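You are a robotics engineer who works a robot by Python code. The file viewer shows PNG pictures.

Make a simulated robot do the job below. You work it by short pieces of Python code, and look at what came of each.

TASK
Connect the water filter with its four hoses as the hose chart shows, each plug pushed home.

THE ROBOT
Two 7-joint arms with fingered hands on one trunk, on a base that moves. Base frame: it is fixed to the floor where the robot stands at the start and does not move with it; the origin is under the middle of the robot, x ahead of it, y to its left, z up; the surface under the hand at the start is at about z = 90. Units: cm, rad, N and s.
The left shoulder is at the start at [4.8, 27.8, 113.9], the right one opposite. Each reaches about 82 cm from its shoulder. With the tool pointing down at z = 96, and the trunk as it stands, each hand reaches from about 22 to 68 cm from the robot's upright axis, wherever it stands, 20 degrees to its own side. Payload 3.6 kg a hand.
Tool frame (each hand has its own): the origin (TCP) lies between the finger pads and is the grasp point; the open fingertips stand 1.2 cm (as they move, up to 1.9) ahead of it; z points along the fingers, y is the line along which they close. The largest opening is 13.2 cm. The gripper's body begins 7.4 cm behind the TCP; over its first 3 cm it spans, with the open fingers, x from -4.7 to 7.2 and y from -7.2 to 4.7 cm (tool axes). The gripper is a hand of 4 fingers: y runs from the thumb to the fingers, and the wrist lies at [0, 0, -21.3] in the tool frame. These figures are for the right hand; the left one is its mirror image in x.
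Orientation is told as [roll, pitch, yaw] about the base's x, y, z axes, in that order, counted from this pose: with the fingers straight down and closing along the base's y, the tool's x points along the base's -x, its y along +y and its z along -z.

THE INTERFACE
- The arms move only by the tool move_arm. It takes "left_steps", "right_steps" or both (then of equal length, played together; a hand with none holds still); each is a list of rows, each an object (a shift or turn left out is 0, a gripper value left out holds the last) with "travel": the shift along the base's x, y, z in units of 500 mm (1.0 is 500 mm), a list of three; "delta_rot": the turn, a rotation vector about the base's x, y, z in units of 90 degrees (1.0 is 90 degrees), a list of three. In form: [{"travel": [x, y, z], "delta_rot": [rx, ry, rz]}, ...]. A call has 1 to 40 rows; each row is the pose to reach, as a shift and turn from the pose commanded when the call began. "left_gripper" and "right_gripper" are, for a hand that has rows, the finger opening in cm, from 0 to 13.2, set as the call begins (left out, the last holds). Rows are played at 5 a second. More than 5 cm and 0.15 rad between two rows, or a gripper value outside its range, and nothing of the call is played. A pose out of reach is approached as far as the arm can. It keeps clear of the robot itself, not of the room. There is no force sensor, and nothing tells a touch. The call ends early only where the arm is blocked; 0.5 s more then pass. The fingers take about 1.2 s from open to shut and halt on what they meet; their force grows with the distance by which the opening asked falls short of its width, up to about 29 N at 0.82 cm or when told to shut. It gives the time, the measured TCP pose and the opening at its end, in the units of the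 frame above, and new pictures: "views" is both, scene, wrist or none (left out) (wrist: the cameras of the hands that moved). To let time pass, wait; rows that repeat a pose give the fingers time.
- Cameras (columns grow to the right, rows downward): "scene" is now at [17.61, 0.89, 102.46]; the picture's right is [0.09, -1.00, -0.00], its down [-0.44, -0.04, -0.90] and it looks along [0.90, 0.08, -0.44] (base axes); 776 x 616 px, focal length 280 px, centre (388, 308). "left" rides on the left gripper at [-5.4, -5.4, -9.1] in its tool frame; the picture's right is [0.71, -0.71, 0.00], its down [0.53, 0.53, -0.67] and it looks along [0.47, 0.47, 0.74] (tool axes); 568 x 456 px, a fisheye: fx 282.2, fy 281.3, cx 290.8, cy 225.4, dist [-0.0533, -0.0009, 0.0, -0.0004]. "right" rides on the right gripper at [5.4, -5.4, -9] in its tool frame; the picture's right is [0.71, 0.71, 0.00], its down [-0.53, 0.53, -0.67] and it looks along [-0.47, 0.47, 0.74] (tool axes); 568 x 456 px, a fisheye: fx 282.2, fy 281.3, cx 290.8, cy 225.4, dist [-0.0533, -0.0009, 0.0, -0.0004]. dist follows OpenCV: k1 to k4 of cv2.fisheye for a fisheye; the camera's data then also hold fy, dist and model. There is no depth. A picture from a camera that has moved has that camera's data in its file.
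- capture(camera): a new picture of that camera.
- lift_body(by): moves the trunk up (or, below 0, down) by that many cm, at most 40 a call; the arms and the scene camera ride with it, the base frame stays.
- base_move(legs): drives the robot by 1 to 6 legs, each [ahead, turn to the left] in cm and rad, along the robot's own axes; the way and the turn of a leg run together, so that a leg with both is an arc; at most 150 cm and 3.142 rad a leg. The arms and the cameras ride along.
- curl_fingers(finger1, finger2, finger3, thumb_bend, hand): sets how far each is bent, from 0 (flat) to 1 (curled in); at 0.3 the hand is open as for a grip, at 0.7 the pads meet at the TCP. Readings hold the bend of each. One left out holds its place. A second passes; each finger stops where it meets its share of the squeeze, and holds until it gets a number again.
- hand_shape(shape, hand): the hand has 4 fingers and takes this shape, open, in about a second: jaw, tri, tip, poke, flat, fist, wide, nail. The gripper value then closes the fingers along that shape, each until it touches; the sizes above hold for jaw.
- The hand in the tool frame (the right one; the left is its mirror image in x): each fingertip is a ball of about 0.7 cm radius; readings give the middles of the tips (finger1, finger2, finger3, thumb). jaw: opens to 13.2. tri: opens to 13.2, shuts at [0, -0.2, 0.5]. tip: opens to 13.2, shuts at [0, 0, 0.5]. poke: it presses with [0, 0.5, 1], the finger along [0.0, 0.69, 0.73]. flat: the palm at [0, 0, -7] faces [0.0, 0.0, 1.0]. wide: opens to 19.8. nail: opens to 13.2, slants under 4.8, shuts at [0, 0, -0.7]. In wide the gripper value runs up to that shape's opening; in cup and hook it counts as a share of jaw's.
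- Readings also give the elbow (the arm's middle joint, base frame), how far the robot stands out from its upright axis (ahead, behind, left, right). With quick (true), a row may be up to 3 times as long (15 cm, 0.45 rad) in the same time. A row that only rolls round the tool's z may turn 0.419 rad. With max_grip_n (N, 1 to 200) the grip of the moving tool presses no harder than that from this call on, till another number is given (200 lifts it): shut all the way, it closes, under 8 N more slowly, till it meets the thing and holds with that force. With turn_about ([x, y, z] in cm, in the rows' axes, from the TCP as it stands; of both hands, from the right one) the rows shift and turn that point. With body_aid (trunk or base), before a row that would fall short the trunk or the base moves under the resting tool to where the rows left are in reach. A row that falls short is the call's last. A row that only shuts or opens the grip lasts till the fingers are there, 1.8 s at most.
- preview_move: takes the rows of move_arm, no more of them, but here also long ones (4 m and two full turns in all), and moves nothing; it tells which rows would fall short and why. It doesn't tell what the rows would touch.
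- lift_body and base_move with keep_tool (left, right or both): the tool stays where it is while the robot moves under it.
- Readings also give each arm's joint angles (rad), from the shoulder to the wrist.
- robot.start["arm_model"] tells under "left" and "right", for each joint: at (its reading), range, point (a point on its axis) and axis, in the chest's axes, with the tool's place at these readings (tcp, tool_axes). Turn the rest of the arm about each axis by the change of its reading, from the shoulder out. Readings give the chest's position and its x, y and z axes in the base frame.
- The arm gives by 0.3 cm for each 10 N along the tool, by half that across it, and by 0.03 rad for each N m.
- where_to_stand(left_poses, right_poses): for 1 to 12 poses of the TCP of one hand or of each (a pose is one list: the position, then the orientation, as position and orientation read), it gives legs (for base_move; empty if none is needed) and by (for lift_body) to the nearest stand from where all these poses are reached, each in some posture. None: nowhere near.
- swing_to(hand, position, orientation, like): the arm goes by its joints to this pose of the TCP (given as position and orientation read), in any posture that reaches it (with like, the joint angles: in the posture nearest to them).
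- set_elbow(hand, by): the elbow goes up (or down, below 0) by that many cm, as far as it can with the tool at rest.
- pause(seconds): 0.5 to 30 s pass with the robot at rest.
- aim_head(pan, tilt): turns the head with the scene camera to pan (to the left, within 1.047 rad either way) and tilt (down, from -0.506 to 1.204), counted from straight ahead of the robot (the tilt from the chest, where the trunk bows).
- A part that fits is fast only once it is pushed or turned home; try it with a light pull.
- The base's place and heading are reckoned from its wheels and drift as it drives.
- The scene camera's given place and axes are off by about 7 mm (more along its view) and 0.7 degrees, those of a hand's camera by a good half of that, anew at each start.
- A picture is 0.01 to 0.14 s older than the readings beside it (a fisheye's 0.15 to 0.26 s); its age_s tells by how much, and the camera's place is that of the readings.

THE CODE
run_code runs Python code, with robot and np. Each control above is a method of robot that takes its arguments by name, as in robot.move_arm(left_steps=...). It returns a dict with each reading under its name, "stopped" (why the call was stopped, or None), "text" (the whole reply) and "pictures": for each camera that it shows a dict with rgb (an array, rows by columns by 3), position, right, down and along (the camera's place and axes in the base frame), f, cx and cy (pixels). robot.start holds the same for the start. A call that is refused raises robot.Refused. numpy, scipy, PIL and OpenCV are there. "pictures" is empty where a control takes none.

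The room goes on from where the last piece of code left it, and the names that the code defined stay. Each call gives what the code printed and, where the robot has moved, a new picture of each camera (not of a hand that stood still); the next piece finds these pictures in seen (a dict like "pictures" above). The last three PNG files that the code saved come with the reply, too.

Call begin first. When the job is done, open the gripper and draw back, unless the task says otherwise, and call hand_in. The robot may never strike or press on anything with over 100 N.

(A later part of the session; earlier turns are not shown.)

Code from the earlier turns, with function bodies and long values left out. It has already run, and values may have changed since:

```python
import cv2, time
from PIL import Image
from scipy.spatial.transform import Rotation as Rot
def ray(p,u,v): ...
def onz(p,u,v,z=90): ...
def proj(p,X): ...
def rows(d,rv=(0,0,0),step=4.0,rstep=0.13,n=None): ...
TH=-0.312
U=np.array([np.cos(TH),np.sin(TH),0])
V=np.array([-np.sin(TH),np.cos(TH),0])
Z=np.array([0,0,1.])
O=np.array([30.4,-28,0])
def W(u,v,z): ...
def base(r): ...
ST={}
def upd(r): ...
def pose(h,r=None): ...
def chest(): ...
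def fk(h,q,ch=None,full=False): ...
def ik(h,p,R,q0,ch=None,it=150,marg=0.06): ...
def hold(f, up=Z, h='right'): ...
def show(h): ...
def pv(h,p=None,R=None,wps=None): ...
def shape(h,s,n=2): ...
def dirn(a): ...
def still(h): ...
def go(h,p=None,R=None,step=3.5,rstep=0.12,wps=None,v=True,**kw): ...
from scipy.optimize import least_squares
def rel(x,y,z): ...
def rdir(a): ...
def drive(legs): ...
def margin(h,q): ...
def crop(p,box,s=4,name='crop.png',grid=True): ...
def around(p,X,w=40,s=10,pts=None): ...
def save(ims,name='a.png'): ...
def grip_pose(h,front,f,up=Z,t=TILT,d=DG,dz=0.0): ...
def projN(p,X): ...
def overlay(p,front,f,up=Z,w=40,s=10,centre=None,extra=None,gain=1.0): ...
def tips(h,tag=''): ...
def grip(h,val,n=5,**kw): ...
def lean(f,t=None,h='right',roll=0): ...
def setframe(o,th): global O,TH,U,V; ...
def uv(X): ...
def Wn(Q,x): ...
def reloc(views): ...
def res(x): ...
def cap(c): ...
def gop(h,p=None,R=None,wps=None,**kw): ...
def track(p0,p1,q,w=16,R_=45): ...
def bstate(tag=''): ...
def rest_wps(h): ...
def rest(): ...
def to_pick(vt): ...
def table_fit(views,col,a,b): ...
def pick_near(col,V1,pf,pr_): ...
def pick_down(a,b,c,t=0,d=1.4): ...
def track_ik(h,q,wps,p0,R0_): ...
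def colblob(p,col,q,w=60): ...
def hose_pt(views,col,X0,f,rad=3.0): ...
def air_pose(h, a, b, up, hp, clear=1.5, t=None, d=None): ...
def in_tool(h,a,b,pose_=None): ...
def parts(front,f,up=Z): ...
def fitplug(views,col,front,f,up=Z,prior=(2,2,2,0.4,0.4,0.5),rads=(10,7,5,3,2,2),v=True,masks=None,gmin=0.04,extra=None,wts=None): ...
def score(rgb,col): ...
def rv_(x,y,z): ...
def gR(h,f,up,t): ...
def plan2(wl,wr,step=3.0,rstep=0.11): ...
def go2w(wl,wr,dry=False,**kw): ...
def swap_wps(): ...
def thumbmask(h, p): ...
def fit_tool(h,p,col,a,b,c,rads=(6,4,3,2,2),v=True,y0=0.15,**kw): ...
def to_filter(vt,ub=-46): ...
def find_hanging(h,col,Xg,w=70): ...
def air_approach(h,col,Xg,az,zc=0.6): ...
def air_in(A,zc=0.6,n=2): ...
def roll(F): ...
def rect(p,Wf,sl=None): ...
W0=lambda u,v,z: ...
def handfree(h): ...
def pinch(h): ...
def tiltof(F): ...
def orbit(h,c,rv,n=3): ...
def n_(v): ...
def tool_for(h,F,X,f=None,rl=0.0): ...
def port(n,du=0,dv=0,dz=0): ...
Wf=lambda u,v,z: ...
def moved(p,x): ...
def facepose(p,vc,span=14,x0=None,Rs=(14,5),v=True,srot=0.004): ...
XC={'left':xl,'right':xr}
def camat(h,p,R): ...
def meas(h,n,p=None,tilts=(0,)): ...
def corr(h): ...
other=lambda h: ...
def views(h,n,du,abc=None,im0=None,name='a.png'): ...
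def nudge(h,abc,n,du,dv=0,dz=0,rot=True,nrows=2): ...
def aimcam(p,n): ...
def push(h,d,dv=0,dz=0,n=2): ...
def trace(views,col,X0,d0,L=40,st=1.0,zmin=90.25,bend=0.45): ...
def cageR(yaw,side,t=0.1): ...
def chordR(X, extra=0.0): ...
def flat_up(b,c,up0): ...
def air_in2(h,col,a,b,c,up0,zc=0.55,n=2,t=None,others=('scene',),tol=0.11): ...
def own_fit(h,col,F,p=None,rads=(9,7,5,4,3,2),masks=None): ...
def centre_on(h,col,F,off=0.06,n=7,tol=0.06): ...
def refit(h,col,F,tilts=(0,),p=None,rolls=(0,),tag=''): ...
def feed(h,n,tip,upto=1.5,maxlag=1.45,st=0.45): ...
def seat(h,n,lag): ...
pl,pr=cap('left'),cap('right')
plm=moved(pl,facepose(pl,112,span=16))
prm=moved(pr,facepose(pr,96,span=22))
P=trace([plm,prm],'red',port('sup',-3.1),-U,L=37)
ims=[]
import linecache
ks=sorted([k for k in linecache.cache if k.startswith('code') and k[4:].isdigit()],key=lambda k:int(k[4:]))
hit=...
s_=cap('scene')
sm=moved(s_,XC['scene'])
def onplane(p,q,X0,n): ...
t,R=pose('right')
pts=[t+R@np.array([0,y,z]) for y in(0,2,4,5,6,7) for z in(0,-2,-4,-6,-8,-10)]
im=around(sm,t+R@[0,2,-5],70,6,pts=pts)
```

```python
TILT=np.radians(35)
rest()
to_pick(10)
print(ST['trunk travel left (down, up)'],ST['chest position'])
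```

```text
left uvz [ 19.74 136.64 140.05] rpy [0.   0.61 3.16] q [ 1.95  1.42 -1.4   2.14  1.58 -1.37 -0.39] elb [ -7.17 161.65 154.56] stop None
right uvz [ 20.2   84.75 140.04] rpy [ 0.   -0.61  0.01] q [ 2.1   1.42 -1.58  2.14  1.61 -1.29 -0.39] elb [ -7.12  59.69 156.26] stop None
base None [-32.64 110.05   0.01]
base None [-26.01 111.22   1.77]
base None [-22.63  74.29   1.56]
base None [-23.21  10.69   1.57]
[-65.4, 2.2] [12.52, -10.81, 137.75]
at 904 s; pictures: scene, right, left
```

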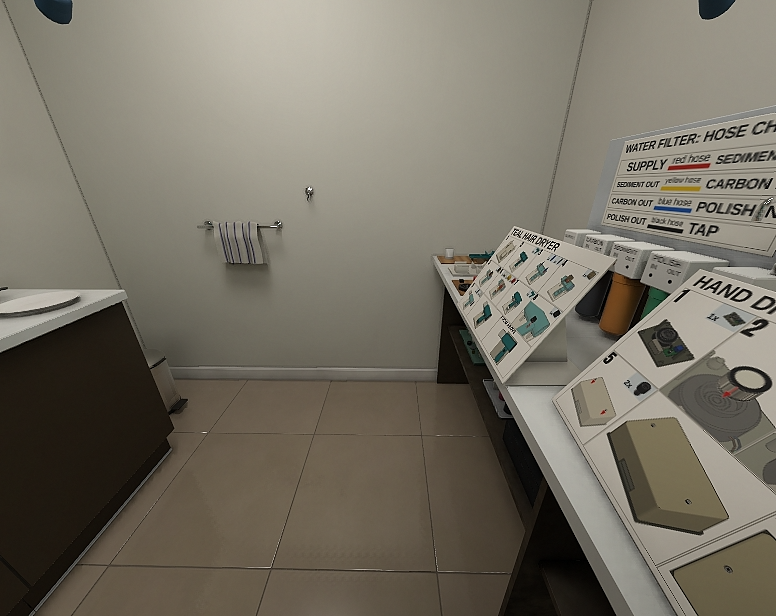

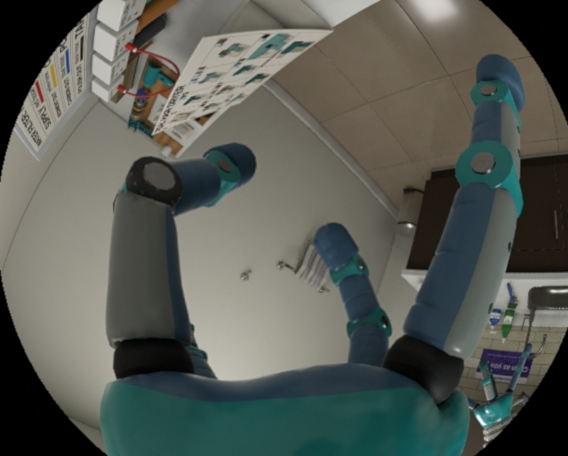

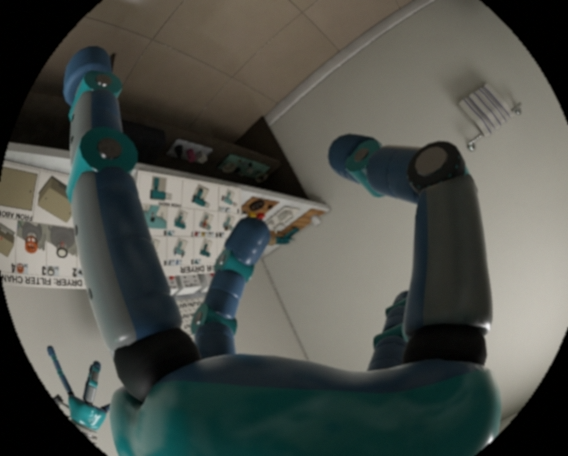

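```python
upd(robot.aim_head(pan=-0.75,tilt=0.35))
_O,_TH=O.copy(),TH
x=reloc([cap('scene'),cap('left'),cap('right')]);print(base(ST))
c_,C_=chest();print('shoulder',uv(fk('right',np.array(ST['right_joint angles']),full=True)[2][1]))
OUT=[(W(28,55,134),hold(dirn(1))),(W(47,38,124),hold(dirn(0))),(W(51,26,106),hold(dirn(-1.57)))]
for dz in(0,-4,-8):
    ch=(c_+dz*Z,C_);q=np.array(ST['right_joint angles'])
    q,e=ik('right',*pose('right'),q,ch)
    pa,Ra=pose('right');worst=9;em=0
    for p,R in OUT+[(W(55,13,100),lean(dirn(-1.57),0,roll=-0.1)),(W(56.3,11.8,91.2),lean(dirn(-1.57),0,roll=-0.1))]:
        rv=Rot.from_matrix(R@Ra.T).as_rotvec()
        for i in range(1,9):
            q,e=ik('right',pa+(p-pa)*i/8,Rot.from_rotvec(rv*i/8).as_matrix()@Ra,q,ch,30);em=max(em,e);worst=min(worst,margin('right',q))
        pa,Ra=p,R
    print(dz,q,'err %.3f marg %.2f'%(em,worst),'elbow',uv(fk('right',q,ch,True)[2][3]))
print(lean(dirn(-1.57),0,roll=-0.1)[:,2]@U)
```

```text
reloc [39, 11, 68] inl 7 med 0.74 shift [-6.47 -5.59  3.37] turn -0.1364
(np.float64(-7.401545379046041), np.float64(11.478301669385061), np.float64(1.7100912620323725))
shoulder [ 19.52  19.06 140.78]
0 [-1.09  1.55 -0.48  1.58  2.8  -0.25  0.19] err 0.220 marg 0.06 elbow [ 51.52  11.01 140.43]
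-4 [ 0.79  1.97 -2.51  1.87  2.8  -0.11  0.34] err 0.219 marg 0.06 elbow [ 50.37  20.18 143.1 ]
-8 [ 0.83  2.14 -2.51  1.88  2.8  -0.23  0.23] err 0.138 marg 0.06 elbow [ 49.24  16.33 142.13]
-0.0998333849928299
at 906 s; pictures: scene
```

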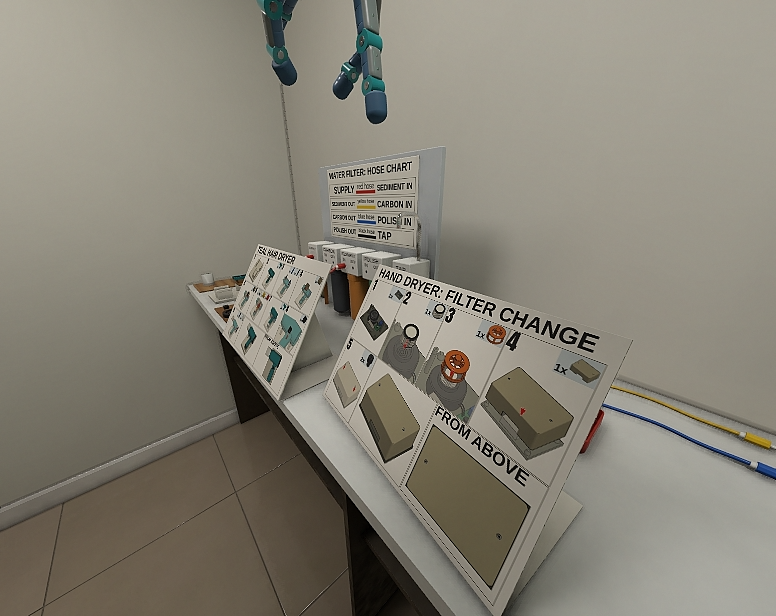

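```python
setframe(_O,_TH);s_=cap('scene');print(base(ST))
LM=[((23.5,71.9,116.5),(379.5,266.5)),((56.3,11.8,90.7),(757,440)),((48.4,11.3,90.7),(765,470)),((32.7,101.39,110),(341,266.5)),((32.7,121.92,110),(310,254))]
for X,q in LM: print(proj(s_,W(*X)),q)
im=s_['rgb'].copy()
for X,q in LM: cv2.circle(im,tuple(proj(s_,W(*X)).round().astype(int)),2,(0,255,0),-1)
for v in range(0,60,4): cv2.circle(im,tuple(proj(s_,W(62,v,90)).round().astype(int)),1,(255,0,255),-1)
save([crop(im,(290,230,430,350),4,None),crop(im,(600,370,776,490),4,None)])
```

```text
(np.float64(-23.425156030721833), np.float64(10.578076229809001), np.float64(1.5737055118687202))
[376.13 262.35] (379.5, 266.5)
[750.06 434.8 ] (757, 440)
[760.06 464.02] (765, 470)
[337.39 265.31] (341, 266.5)
[305.94 256.76] (310, 254)
at 906 s; pictures: a.png
```

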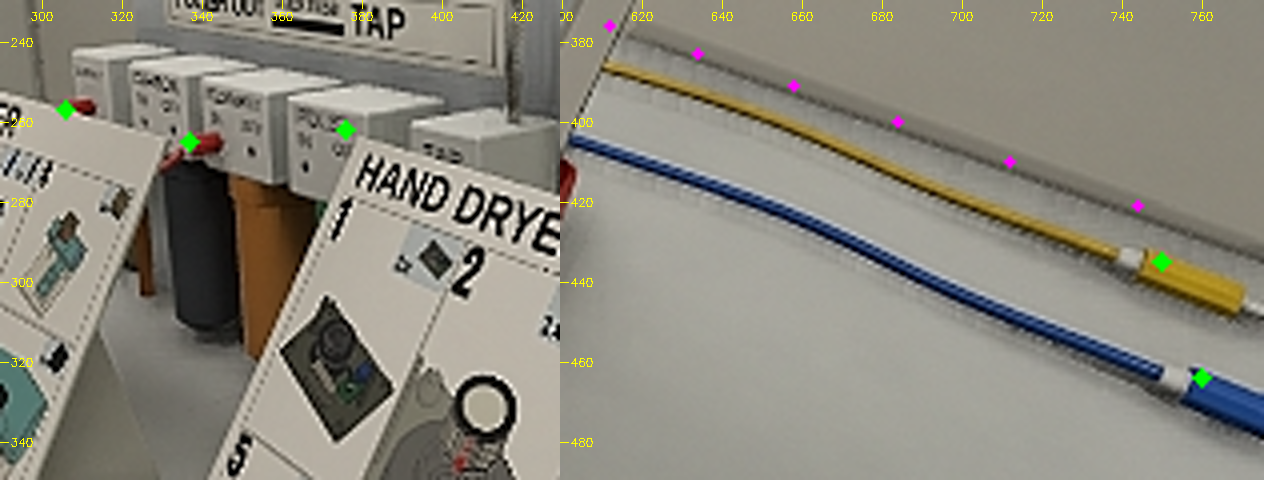

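```python
def reloc_pts(p,LM):
    Q=np.array([x for x,q in LM],float);q=np.array([q for x,q in LM],float)
    res=lambda x:np.r_[(projN(p,Wn(Q,np.r_[x[:2],0,x[2]]))-q).ravel(),x[:2]/1.5,x[2]/0.02]
    so=least_squares(res,np.zeros(3),loss='soft_l1');x=np.r_[so.x[:2],0,so.x[2]];print('shift',x,'res',so.fun[:-3].round(1))
    o=Wn([0,0,0],x)[0];o[2]=0;setframe(o,TH+x[3])
LM=[((23.5,71.9,116.5),(378.5,263.5)),((56.3,11.8,90.7),(757,440)),((48.4,11.3,90.7),(767,471)),((34,90.2,110),(365.8,271)),((34,96.79,110),(352.3,267.5)),((34,101.39,110),(343.5,265.2))]
reloc_pts(s_,LM);print(base(ST))
def reach_test(h,wps,dz=0,du=0,dv=0,q=None,start=None):
    c_,C_=chest();sh=dz*Z+du*U+dv*V;ch=(c_+sh,C_);q=np.array(ST[h+'_joint angles']) if q is None else q
    pa,Ra=pose(h) if start is None else start;pa=pa+sh;out=[]
    for p,R in wps:
        rv=Rot.from_matrix(R@Ra.T).as_rotvec();worst=9;em=0
        for i in range(1,9):
            q,e=ik(h,pa+(p-pa)*i/8,Rot.from_rotvec(rv*i/8).as_matrix()@Ra,q,ch,30);em=max(em,e);worst=min(worst,margin(h,q))
        pa,Ra=p,R;out.append((round(em,3),round(worst,2)))
    print('dz',dz,'du',du,'dv',dv,[tuple(map(float,o)) for o in out],q,'elbow',uv(fk(h,q,ch,True)[2][3]));return q
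OUT=[(W(28,55,134),hold(dirn(1))),(W(47,38,124),hold(dirn(0))),(W(51,26,106),hold(dirn(-1.57)))]
RY=lean(dirn(-1.57),0,roll=0.1);print(RY[:,2]@U)
for dz in(0,-4,-8):
  for dv in(0,-8):
    reach_test('right',OUT+[(W(55,13,100),RY),(W(56.3,11.8,91.2),RY)],dz,0,dv)
print(pv('right',wps=OUT+[(W(55,13,100),RY),(W(56.3,11.8,91.2),RY)]))
```

```text
shift [ 0.61 -0.6   0.   -0.02] res [-0.9 -1.2  0.6 -0.1  0.3 -1.  -0.6 -0.6 -0.3 -0.7  0.1 -0.7]
(np.float64(-22.58326578513142), np.float64(9.919267362063549), np.float64(1.5917264170411671))
0.0998333849928299
dz 0 du 0 dv 0 [(0.0, 0.36), (0.0, 0.38), (0.001, 0.06), (0.073, 0.06), (0.001, 0.06)] [-0.55  1.51 -0.72  1.06  2.45 -0.5   0.42] elbow [ 36.76   7.07 135.02]
dz 0 du 0 dv -8 [(0.001, 0.35), (0.0, 0.38), (0.0, 0.32), (0.001, 0.09), (0.001, 0.06)] [ 0.17  1.58 -1.59  1.04  2.8  -0.46  0.36] elbow [ 37.09   7.33 135.32]
dz -4 du 0 dv 0 [(0.0, 0.26), (0.0, 0.28), (0.0, 0.18), (0.001, 0.06), (0.099, 0.06)] [-0.69  1.64 -0.67  1.18  2.62 -0.47  0.35] elbow [ 36.99   7.91 135.36]
dz -4 du 0 dv -8 [(0.0, 0.25), (0.0, 0.28), (0.0, 0.33), (0.001, 0.06), (0.001, 0.06)] [ 0.24  1.7  -1.66  1.17  2.8  -0.46  0.37] elbow [ 37.17   7.21 135.36]
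dz -8 du 0 dv 0 [(0.0, 0.16), (0.0, 0.17), (0.0, 0.25), (0.0, 0.06), (0.29, 0.06)] [ 1.69  2.51 -2.51  1.52  1.69 -0.84  0.84] elbow [ 31.79  -1.77 135.65]
dz -8 du 0 dv -8 [(0.001, 0.15), (0.0, 0.18), (0.0, 0.37), (0.0, 0.13), (0.001, 0.06)] [ 0.45  1.82 -1.86  1.27  2.8  -0.48  0.37] elbow [ 36.79   7.09 135.06]
right hand would fall short: row 14, 15, 16, 17, 18 (row 14: joint 2, 3, 7 at its end (1 is at the shoulder); short by 1.8 cm and 2.793 rad; another posture of the arm reaches the last pose; with body_aid the robot looks for a place from which the rows are in reach)
right fingertips at the last pose, as now bent (base frame): [[90.1, -26.4, 92.2], [89.6, -36.4, 91.0], [83.7, -44.5, 92.1], [84.5, -34.6, 90.5]]
at 906 s; pictures: scene
```

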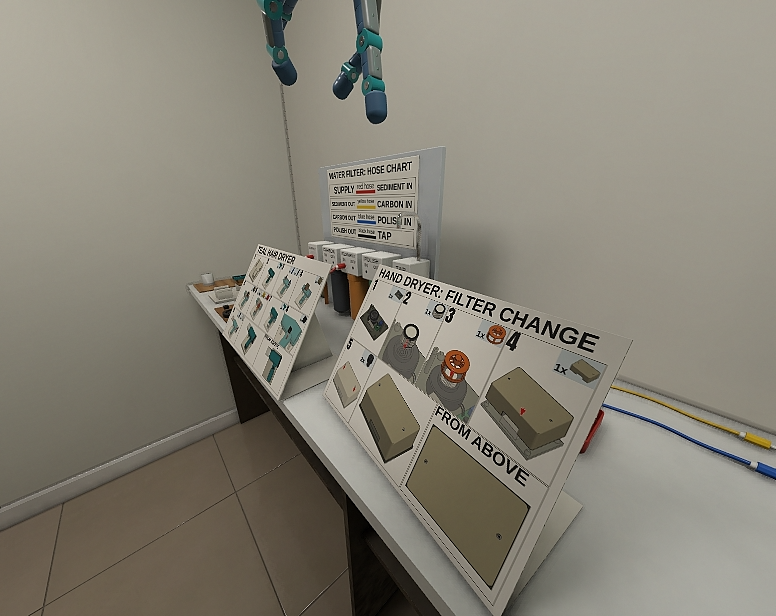

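```python
for dv in(-12,-16,-20):
    reach_test('right',[(W(28,55+dv,134),hold(dirn(1))),(W(47,38+dv,124),hold(dirn(0))),(W(52,26+dv*0.7,106),hold(dirn(-1.57))),(W(55,13,100),RY),(W(56.3,11.8,91.2),RY)],0,0,dv)
wl=[(rel(35,40,138),lean(rdir(1.2),0.1,'left')),(rel(15,55,138),lean(rdir(2.7),0.3,'left'))]
print(pv('left',wps=wl))
```

```text
dz 0 du 0 dv -12 [(0.0, 0.36), (0.0, 0.38), (0.001, 0.09), (0.0, 0.06), (0.001, 0.06)] [ 0.38  1.54 -1.79  0.98  2.8  -0.5   0.42] elbow [ 36.71   6.04 134.75]
dz 0 du 0 dv -16 [(0.0, 0.36), (0.0, 0.38), (0.001, 0.11), (0.0, 0.08), (0.0, 0.06)] [ 0.53  1.47 -1.92  0.9   2.8  -0.55  0.48] elbow [ 36.1    4.59 133.82]
dz 0 du 0 dv -20 [(0.0, 0.36), (0.0, 0.38), (0.0, 0.14), (0.0, 0.12), (0.001, 0.06)] [ 0.62  1.39 -1.99  0.78  2.8  -0.62  0.53] elbow [ 35.2    2.95 132.39]
every row is in reach
left fingertips at the last pose, as now bent (base frame): [[-29.0, 27.2, 136.0], [-37.4, 22.2, 137.5], [-41.4, 14.2, 141.3], [-33.7, 18.6, 137.5]]
at 906 s; pictures: scene
```

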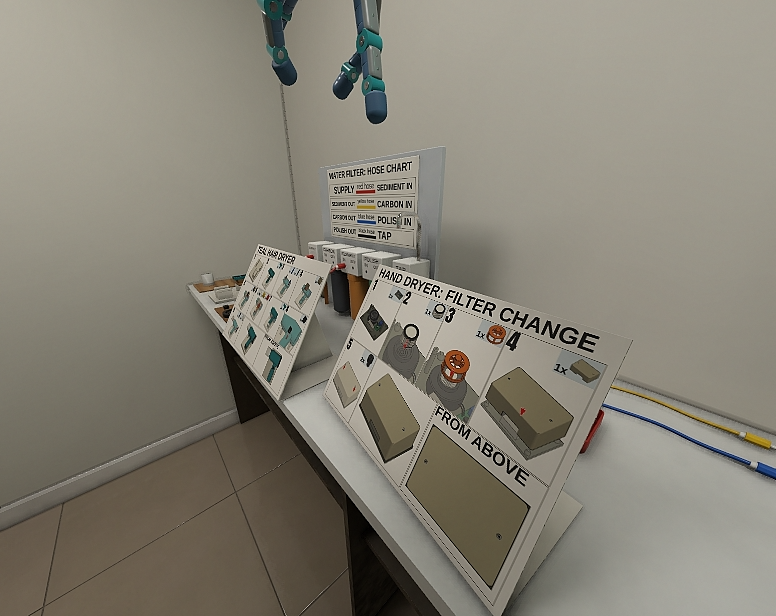

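```python
pL=pose('left')
wl=[(rel(35,38,138),lean(rdir(1.2),0.1,'left')),(rel(22,48,138),lean(rdir(2.9),0.3,'left'))]
gop('left',wps=wl,rstep=0.14);pb=still('left')
im=pb['rgb'].copy()
for y in range(-30,31,10):
    for x in(-25,-45,-65): cv2.circle(im,tuple(proj(pb,rel(x,y,0)).round().astype(int)),2,(0,255,0),-1)
Image.fromarray(cv2.resize(im,None,fx=1.6,fy=1.6)).save('a.png')
gop('left',wps=[wl[0],pL],rstep=0.14)
```

```text
left hand would fall short: row 10, 11 (row 10: joint 1, 3, 6 at its end (1 is at the shoulder); short by 2.0 cm and 0.192 rad; another posture of the arm reaches the last pose; with body_aid the robot looks for a place from which the rows are in reach)
left fingertips at the last pose, as now bent (base frame): [[-21.7, 32.8, 136.0], [-28.9, 26.2, 137.5], [-31.2, 17.7, 141.3], [-24.5, 23.4, 137.5]]
Traceback (most recent call last):
  File "code137", line 3, in <module>
    gop('left',wps=wl,rstep=0.14);pb=still('left')
    ~~~^^^^^^^^^^^^^^^^^^^^^^^^^^
  File "code52", line 6, in gop
    wps=wps if wps is not None else [(p,R)];chk(h,wps);return go(h,wps=wps,**kw)
                                            ~~~^^^^^^^
  File "code52", line 4, in chk
    if 'every row is in reach' not in t: print(t);raise RuntimeError('preview short')
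                                                  ^^^^^^^^^^^^^^^^^^^^^^^^^^^^^^^^^^^
RuntimeError: preview short
at 906 s; pictures: scene
```

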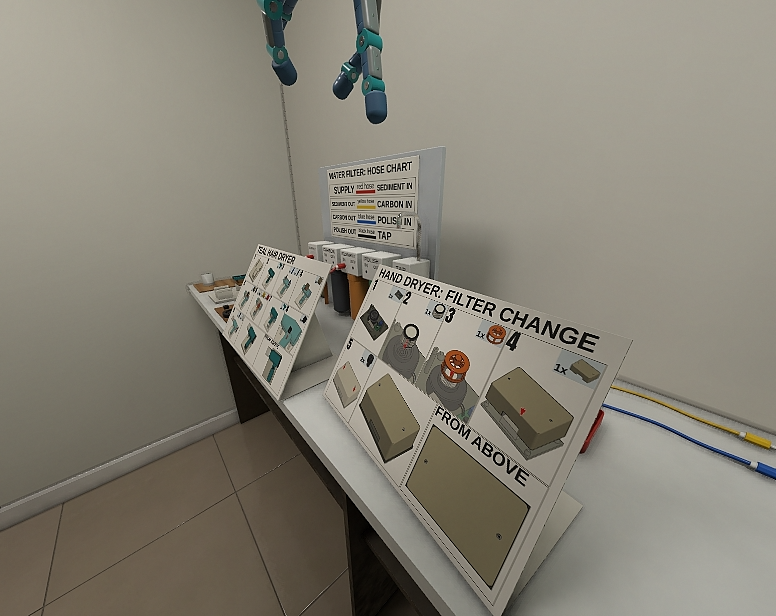

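```python
wl=[(rel(35,40,138),lean(rdir(1.2),0.1,'left')),(rel(15,55,138),lean(rdir(2.7),0.3,'left'))]
gop('left',wps=wl,rstep=0.14);pb=still('left')
im=pb['rgb'].copy()
for y in range(-30,31,10):
    for x in(-25,-45,-65): cv2.circle(im,tuple(proj(pb,rel(x,y,0)).round().astype(int)),2,(0,255,0),-1)
Image.fromarray(cv2.resize(im,None,fx=1.6,fy=1.6)).save('a.png')
gop('left',wps=[wl[0],pL],rstep=0.14)
```

```text
left uvz [-77.82  23.71 137.91] rpy [-0.    0.3   1.15] q [ 1.09  2.44 -0.93  2.07  2.09 -1.91  1.15] elb [-74.05   0.62 155.1 ] stop None
left uvz [-49.47  55.2  139.98] rpy [ 0.    0.61 -1.54] q [ 1.53  1.32 -0.86  2.13  1.48 -1.64 -0.41] elb [-74.05  31.59 148.11] stop None
at 917 s; pictures: scene, a.png
```

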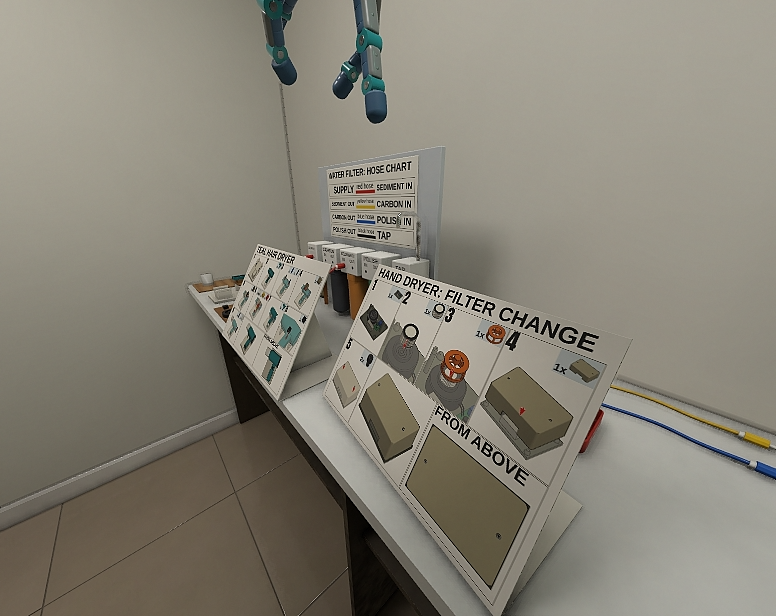

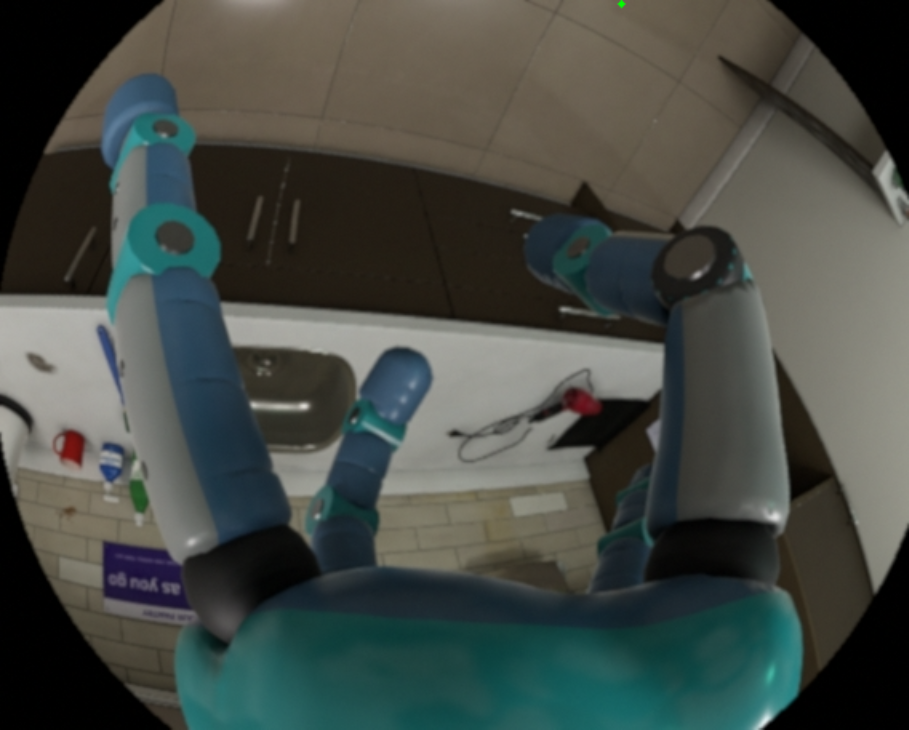

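```python
for q in[(700,205),(750,125),(795,55),(720,57),(640,30)]:
    print(q,uv(onz(pb,q[0]/1.6,q[1]/1.6,0)))
print(list(robot.start['pictures'].keys()))
save([cv2.resize(robot.start['pictures'][k]['rgb'],(568,456)) for k in robot.start['pictures']])
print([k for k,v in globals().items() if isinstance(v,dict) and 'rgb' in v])
```

```text
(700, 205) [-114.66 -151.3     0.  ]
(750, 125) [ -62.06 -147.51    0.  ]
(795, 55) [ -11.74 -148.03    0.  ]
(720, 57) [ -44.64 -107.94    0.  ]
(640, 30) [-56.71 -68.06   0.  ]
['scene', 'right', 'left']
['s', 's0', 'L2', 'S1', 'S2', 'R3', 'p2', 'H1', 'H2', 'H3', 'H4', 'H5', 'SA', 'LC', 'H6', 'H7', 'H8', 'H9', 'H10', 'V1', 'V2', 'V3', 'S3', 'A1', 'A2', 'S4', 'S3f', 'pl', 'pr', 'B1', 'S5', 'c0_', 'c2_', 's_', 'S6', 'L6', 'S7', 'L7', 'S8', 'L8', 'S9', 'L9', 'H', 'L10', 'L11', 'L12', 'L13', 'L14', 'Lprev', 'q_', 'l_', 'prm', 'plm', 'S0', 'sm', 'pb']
at 917 s; pictures: a.png
```

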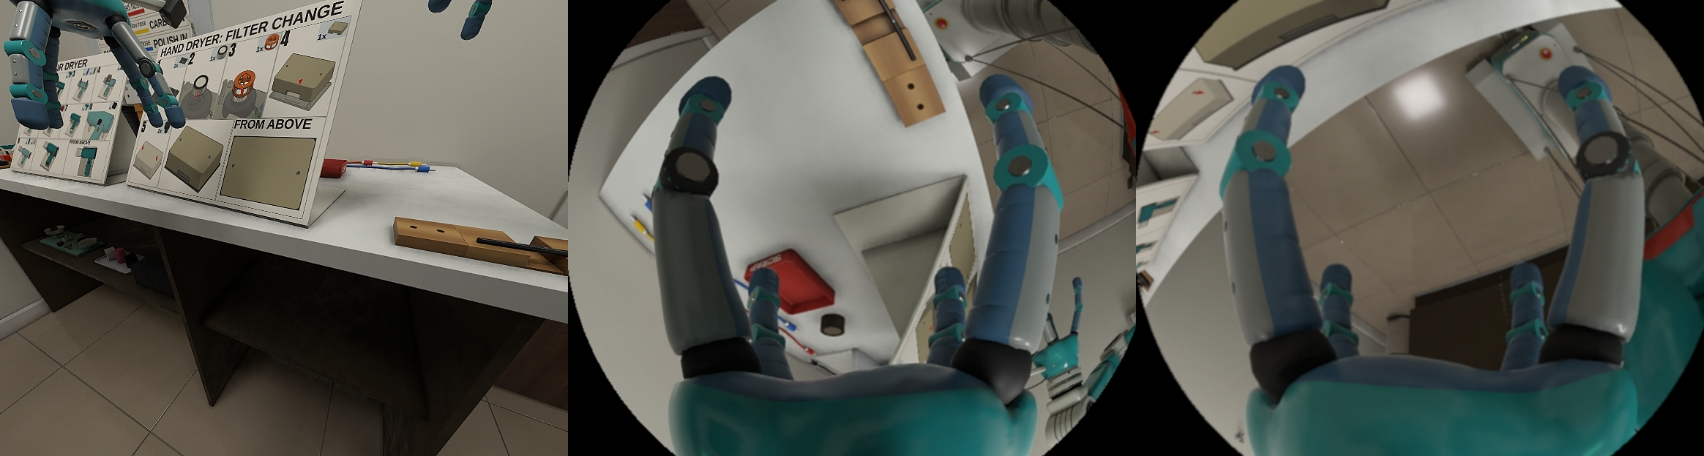

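```python
drive([[-14,1.571-base(ST)[2]]])
OUT=[(W(28,42,134),hold(dirn(1))),(W(46,26,124),hold(dirn(0))),(W(51,16,106),hold(dirn(-1.57)))]
print(pv('right',wps=OUT+[(W(55,12,100),RY),(W(56.3,11.8,91.2),RY)]))
upd(robot.aim_head(pan=-0.95,tilt=0.45))
```

```text
base None [-22.    -3.82   1.57]
right hand would fall short: row 14, 15, 16, 17, 18 (row 14: joint 2, 3 at its end (1 is at the shoulder); short by 2.0 cm and 3.089 rad; another posture of the arm reaches the last pose; with body_aid the robot looks for a place from which the rows are in reach)
right fingertips at the last pose, as now bent (base frame): [[90.2, -26.6, 92.2], [89.7, -36.6, 91.0], [83.8, -44.7, 92.1], [84.6, -34.8, 90.5]]
at 920 s; pictures: scene, right, left
```

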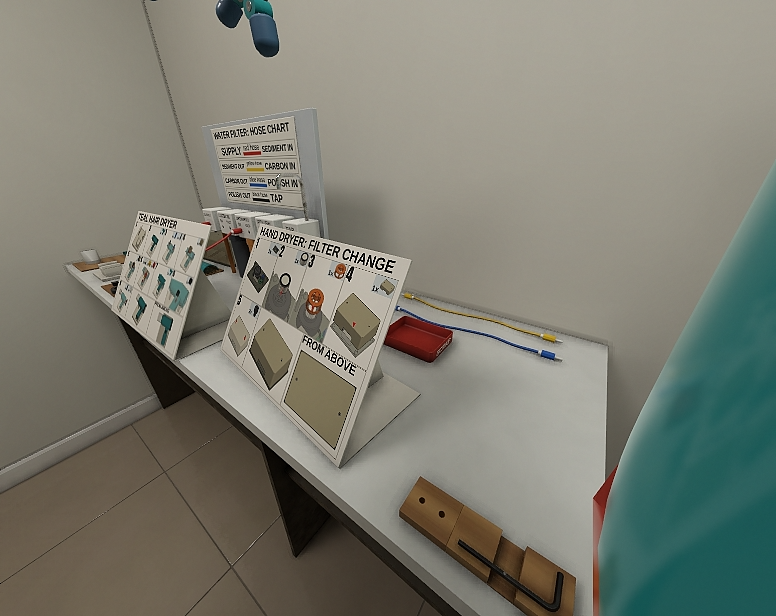

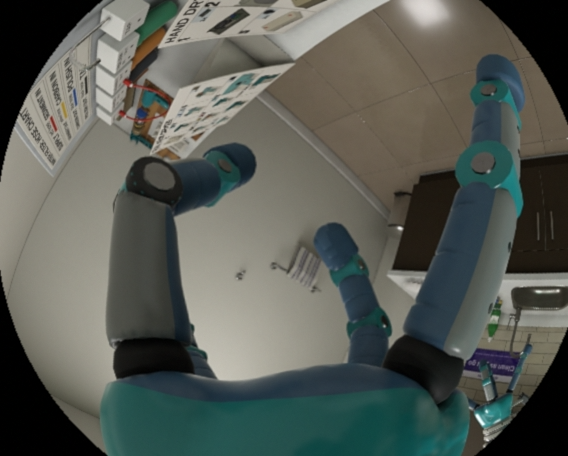

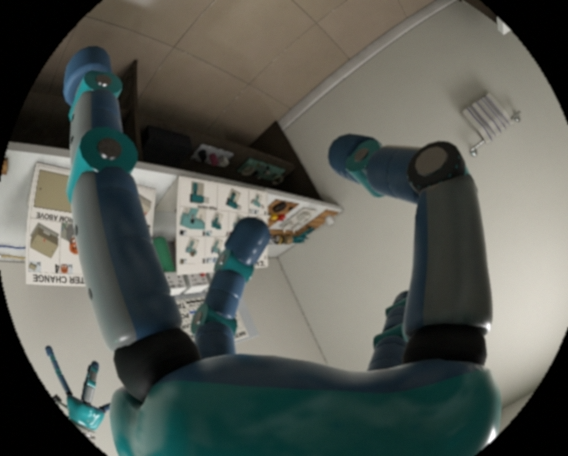

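```python
gop('right',wps=OUT[:2])
print(pv('right',wps=OUT[2:]+[(W(55,12,100),RY),(W(56.3,11.8,91.2),RY)]))
```

```text
right uvz [ 45.93  26.23 123.95] rpy [-0. -0. -0.] q [ 1.64  1.98 -1.85  1.46  1.88 -1.44 -0.27] elb [ 35.59  -0.7  148.27] stop None
every row is in reach
right fingertips at the last pose, as now bent (base frame): [[90.1, -26.5, 92.2], [89.6, -36.5, 90.9], [83.8, -44.7, 92.0], [84.6, -34.8, 90.4]]
at 924 s; pictures: scene, right
```

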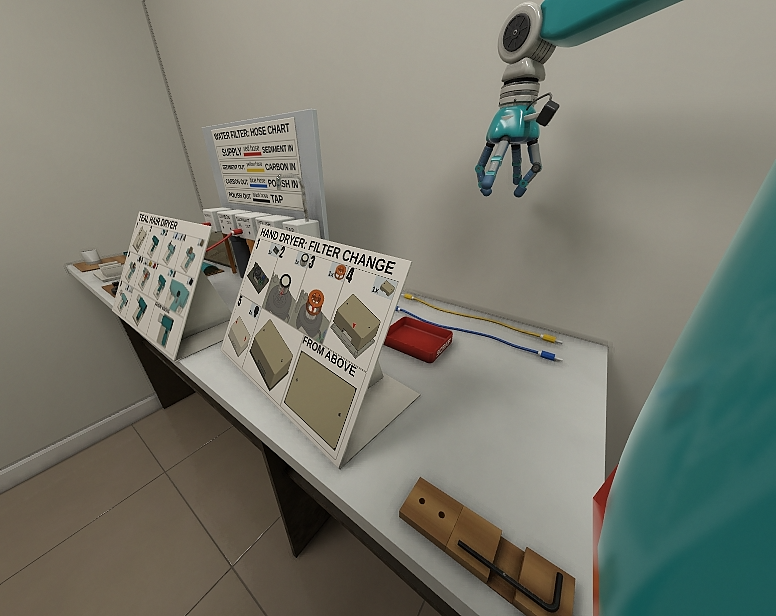

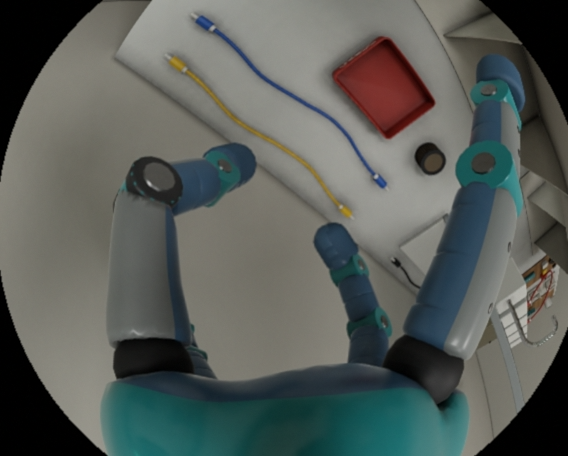

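```python
V0=cap('right')
gop('right',wps=OUT[2:]);grip('right',2.7,4)
V1=still('right')
save([crop(V0,(110,0,330,130),3,None)],'b.png')
```

```text
right uvz [ 51.1   16.03 106.07] rpy [ 0.    0.   -1.57] q [ 1.33  1.92 -2.28  1.4   2.23 -0.78  0.91] elb [ 35.55   0.2  146.17] stop None
grip 2.7 bend [0.05, 0.62, 0.07, 0.62] f2 [-0.01  2.    0.48] th [-0.01 -1.98  0.55] dist 3.98 f1 [ 9.63 -0.05 -0.92] f3 [-9.41 -0.16 -0.73] open 2.75
at 929 s; pictures: scene, right, b.png
```

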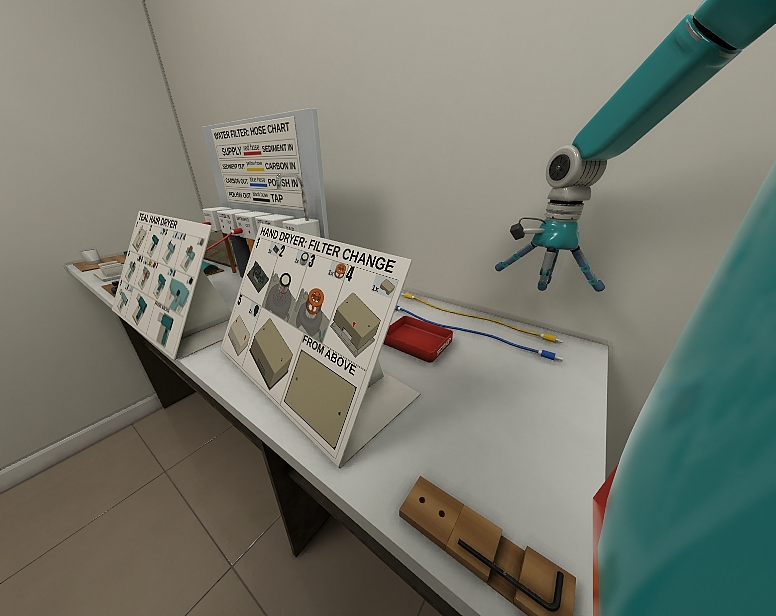

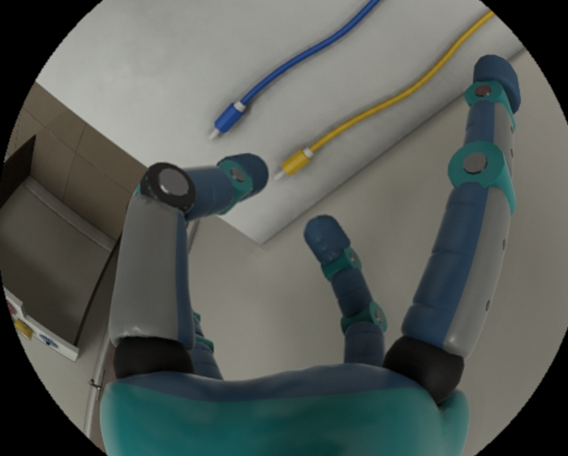

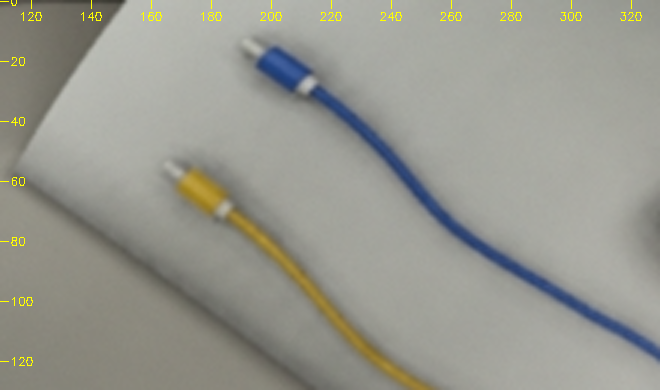

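```python
COL='yellow'
a=onz(V1,285,171,90.72);b=a-onz(V1,306,154,90.72);a,b,c=table_fit([V1],COL,a,b);print('roll',np.degrees(np.arcsin(np.cross(Z,c)@b)))
for q in[(262,244),(330,193),(400,140),(450,102)]: print(uv(onz(V1,*q,90)))
im=crop(V1,(230,120,410,260),5,None)
for u in(60,61,62,63):
    for v in np.arange(0,30,1.): cv2.circle(im,tuple(((proj(V1,W(u,v,90))-[230,120]+.5)*5).astype(int)),1,(255,0,255) if u==62 else (0,255,0),-1)
save([im,cv2.resize(overlay(V1,a,b,c,centre=a-1.3*b,s=10,w=35),(700,700))])
```

```text
fit n [47] med 0.06 collar 0.13 dx [ 0.02  0.24 -0.    0.   -0.    0.18]
plug [55.82 11.   90.72] dir -1.598
roll 21.722489450697623
[61.58  0.81 90.  ]
[61.59 11.94 90.  ]
[61.52 21.56 90.  ]
[61.44 28.69 90.  ]
at 929 s; pictures: a.png
```

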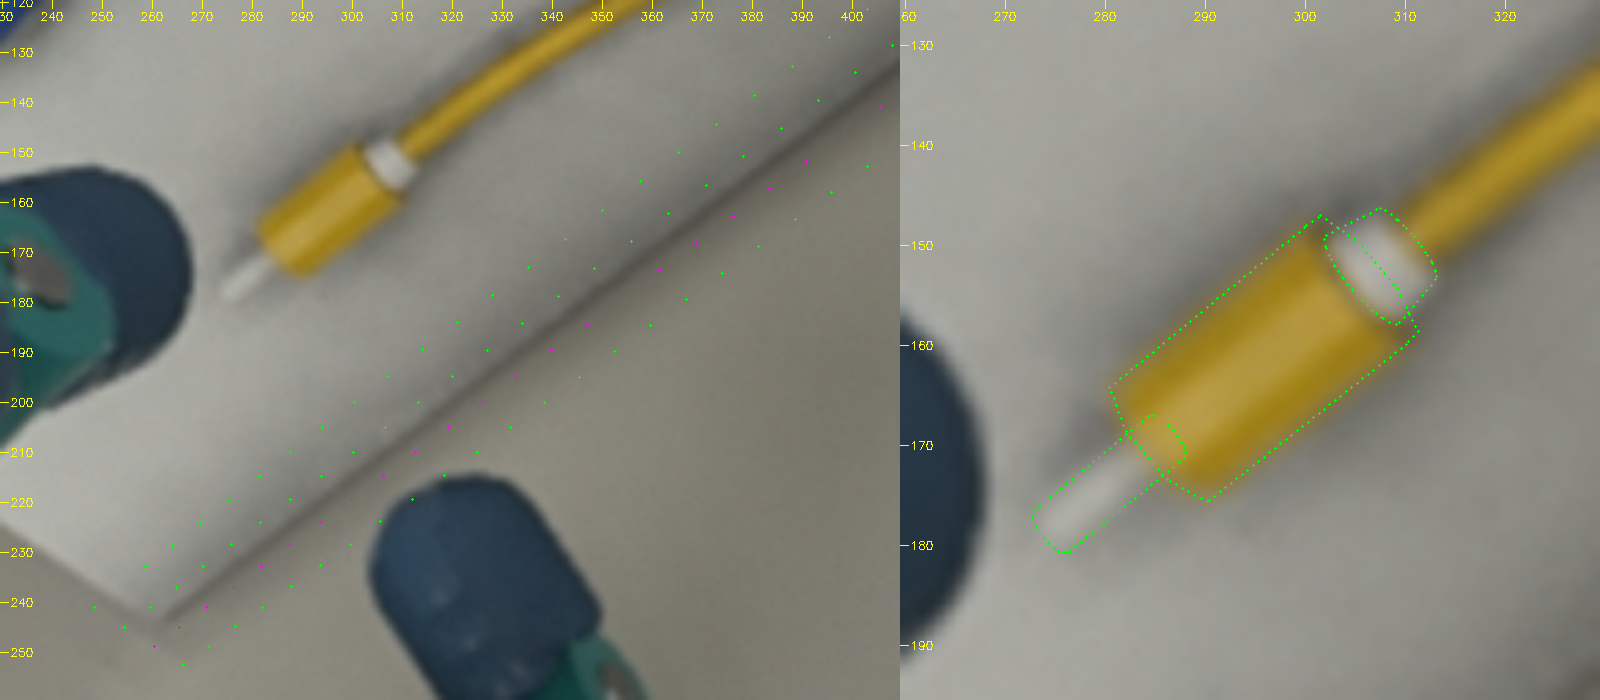

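```python
def tpose(a,b,rl,d=1.7,dz=0.06): return grip_pose('right',a,b,up=Rot.from_rotvec(b*rl).apply(Z),t=0,d=d,dz=dz)
p,R=tpose(a,b,0.09);print(R[:,2]@U)
gop('right',wps=[(p+7*Z+1.5*b-1.5*U,R),(p+3.2*Z+1.5*b-0.6*U,R)],step=2.5);upd(robot.pause(seconds=0.6));V2=still('right')
ims=[]
for r0 in(0,0.39):
    a2,b2,c2=fitplug([V2],COL,a,b,Rot.from_rotvec(b*r0).apply(Z),prior=(2,2,0.002,0.002,0.4,0.5),rads=(6,5,3,2,2));print(uv(a2),fitplug.cost,'roll',np.degrees(np.arcsin(np.cross(Z,c2)@b2)))
    ims.append(overlay(V2,a2,b2,c2,centre=a2-1.3*b2,s=9,w=36,gain=1.3))
save(ims);a,b=a2,n_(b2*[1,1,0])
```

```text
0.08984615835178605
right uvz [55.31 11.22 94.3 ] rpy [ 0.09 -0.   -1.6 ] q [ 0.61  1.63 -1.95  1.13  2.67 -0.51  0.58] elb [ 36.95   4.12 138.22] stop None
fit n [86] med 0.06 collar 0.00 dx [ 0.13 -0.06 -0.   -0.   -0.   -0.21]
[55.96 10.98 90.72] 0.01310202306668382 roll -11.973625238838343
fit n [86] med 0.04 collar 0.00 dx [ 0.1  -0.04 -0.    0.   -0.    0.03]
[55.93 10.99 90.72] 0.00928297798141938 roll 24.257182597327756
at 932 s; pictures: scene, right, a.png
```

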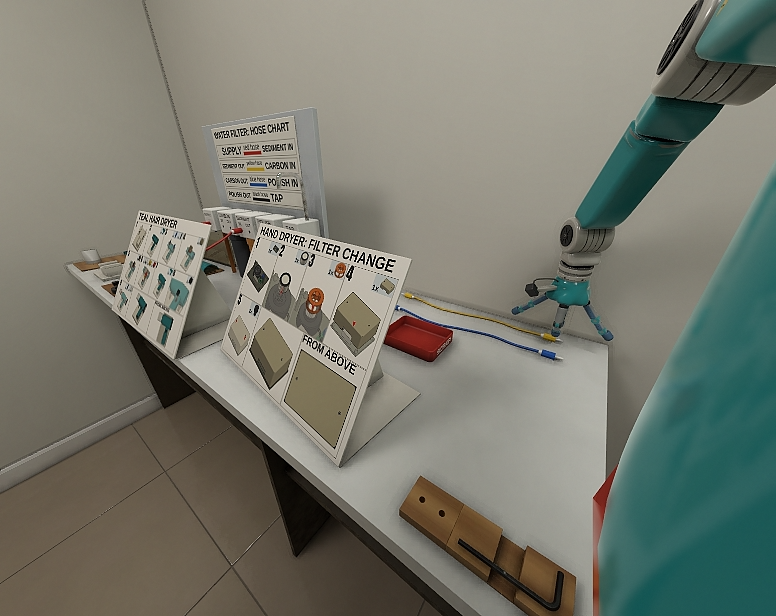

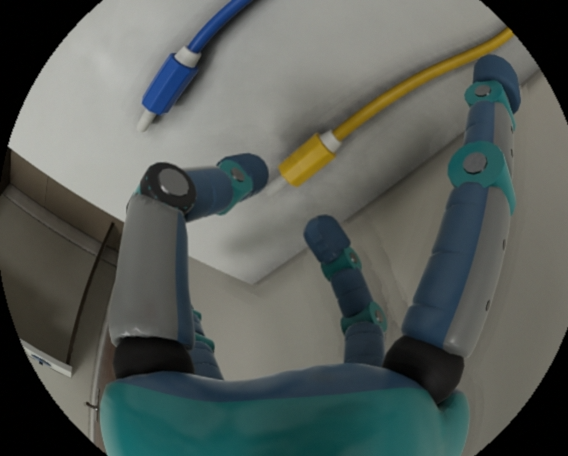

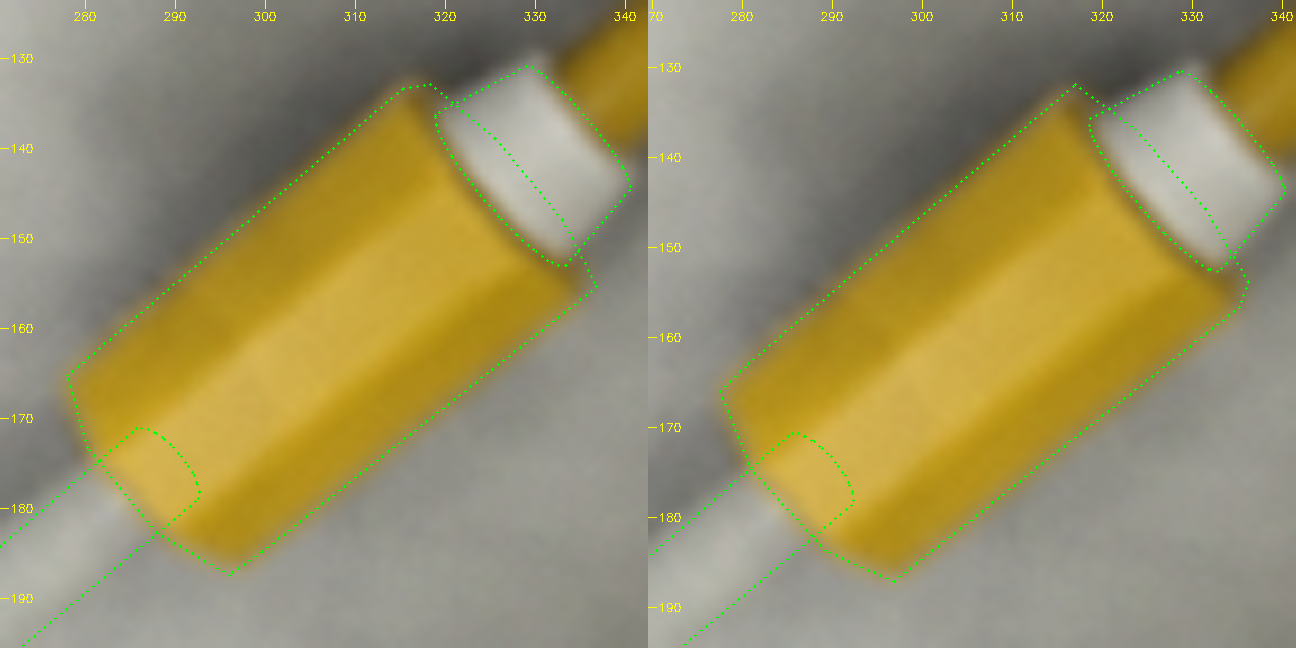

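```python
def axis_z(F): s=-F[0][0]/F[1][0];return (F[0]+s*F[1])[2]
def perp_off(F):
    aT,bT=F[:2];upT=n_([-bT[2]*np.sign(bT[0]),0,abs(bT[0])]);return (aT-np.array([0,0.1,0.5]))@upT
grip('right',2.3,3)
p,R=tpose(a,b,0.05,dz=0.05);p=p-0.25*U
gop('right',wps=[(p+2.5*Z,R),(p+0.9*Z,R)],step=1.2,v=False);upd(robot.pause(seconds=0.6))
go('right',p,R,step=0.4);print('aim',uv(p));G=[still('right')];tips('right')
F0=(np.array([-1.7,0.2,0.55]),np.array([-1.,0,0]),n_([0,0.38,-0.92]))
F=own_fit('right',COL,F0,G[0]);print('open',F[0]);i0=own_fit.im
grip('right',0.5,7,max_grip_n=5)
F=refit('right',COL,F0);save([i0,refit.im]);print(perp_off(F))
```

```text
grip 2.3 bend [0.06, 0.64, 0.06, 0.63] f2 [0.06 1.75 0.49] th [-0.04 -1.84  0.43] dist 3.59 f1 [ 9.63 -0.05 -0.92] f3 [-9.5   0.07 -0.81] open 2.37
right uvz [55.66 12.69 91.33] rpy [ 0.05  0.   -1.6 ] q [ 0.38  1.49 -1.64  0.9   2.61 -0.63  0.58] elb [ 36.41   4.05 133.12] stop None
aim [55.7  12.69 91.27]
 bend [0.05, 0.63, 0.06, 0.63] f2 [0.06 1.75 0.49] th [-0.04 -1.84  0.43] dist 3.59 f1 [ 9.59 -0.04 -1.01] f3 [-9.5   0.07 -0.81] open 2.29
open [-1.73  0.28  0.66]
grip 0.5 bend [0.23, 0.66, 0.18, 0.67] f2 [-0.03  1.34  0.45] th [ 0.   -1.12  0.56] dist 2.46 f1 [ 8.01 -0.05  0.28] f3 [-8.28  0.05  0.16] open 1.09
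 n 87 cost 0.024 roll -19.2 right front [-1.75  0.13  0.68] d 1.74 axis at pinch [-0.01  0.19  0.72] tilt -1.2 yaw -1.8
0.22027047906940286
at 939 s; pictures: scene, right, a.png
```

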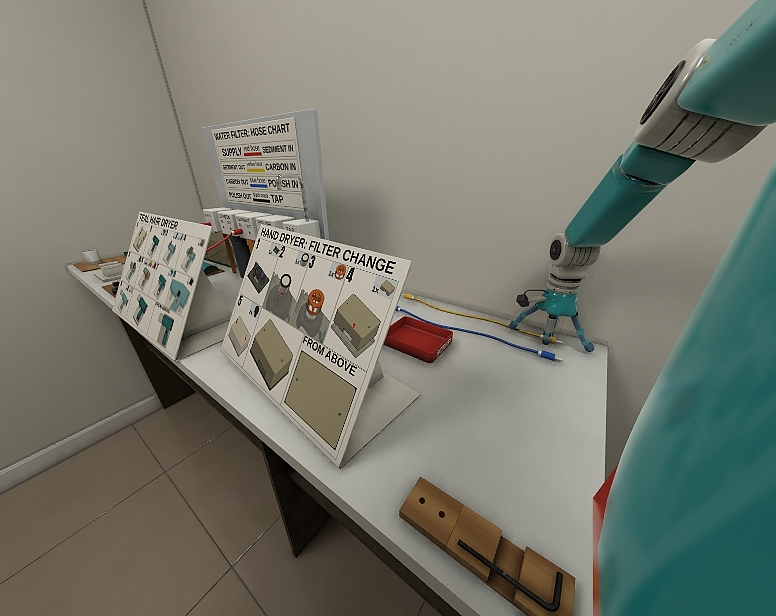

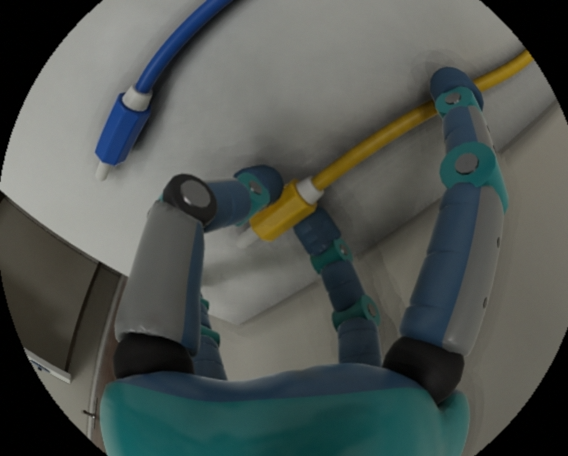

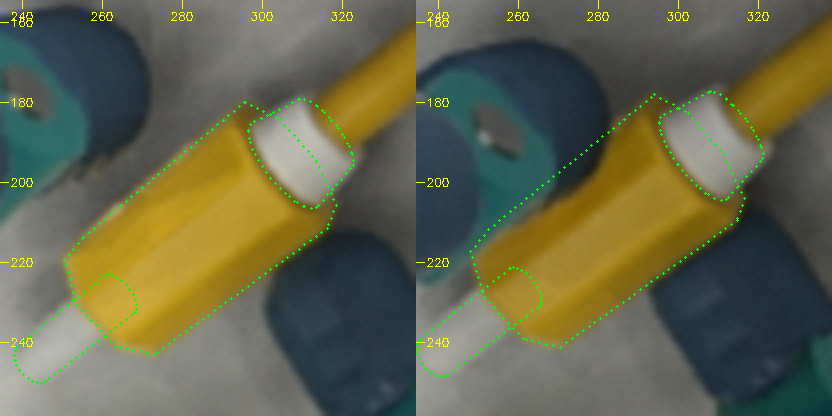

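```python
grip('right',2.2,4)
upd(robot.move_arm(right_steps=rows([0,0,-0.22],n=2)));upd(robot.pause(seconds=0.5));show('right')
F=own_fit('right',COL,F0);print('open',F[0]);i0=own_fit.im
grip('right',0.5,7,max_grip_n=5)
F=refit('right',COL,F0);save([i0,refit.im]);print(perp_off(F))
```

```text
grip 2.2 bend [0.22, 0.63, 0.19, 0.63] f2 [0.04 1.82 0.47] th [-0.02 -1.78  0.53] dist 3.60 f1 [ 8.13 -0.02  0.11] f3 [-8.28  0.05  0.16] open 2.35
right uvz [55.73 12.67 91.35] rpy [ 0.05  0.   -1.6 ] q [ 0.34  1.5  -1.55  0.9   2.55 -0.65  0.6 ] elb [ 36.47   3.46 133.41] stop None
open [-1.69  0.1   0.66]
grip 0.5 bend [0.22, 0.67, 0.18, 0.66] f2 [-0.1   1.23  0.45] th [-0.05 -1.25  0.49] dist 2.48 f1 [ 8.07 -0.04  0.18] f3 [-8.28  0.05  0.16] open 1.24
 n 89 cost 0.023 roll -19.6 right front [-1.68  0.06  0.59] d 1.67 axis at pinch [-0.01  0.12  0.61] tilt -0.7 yaw -2.1
0.1053895095207165
at 944 s; pictures: scene, a.png
```

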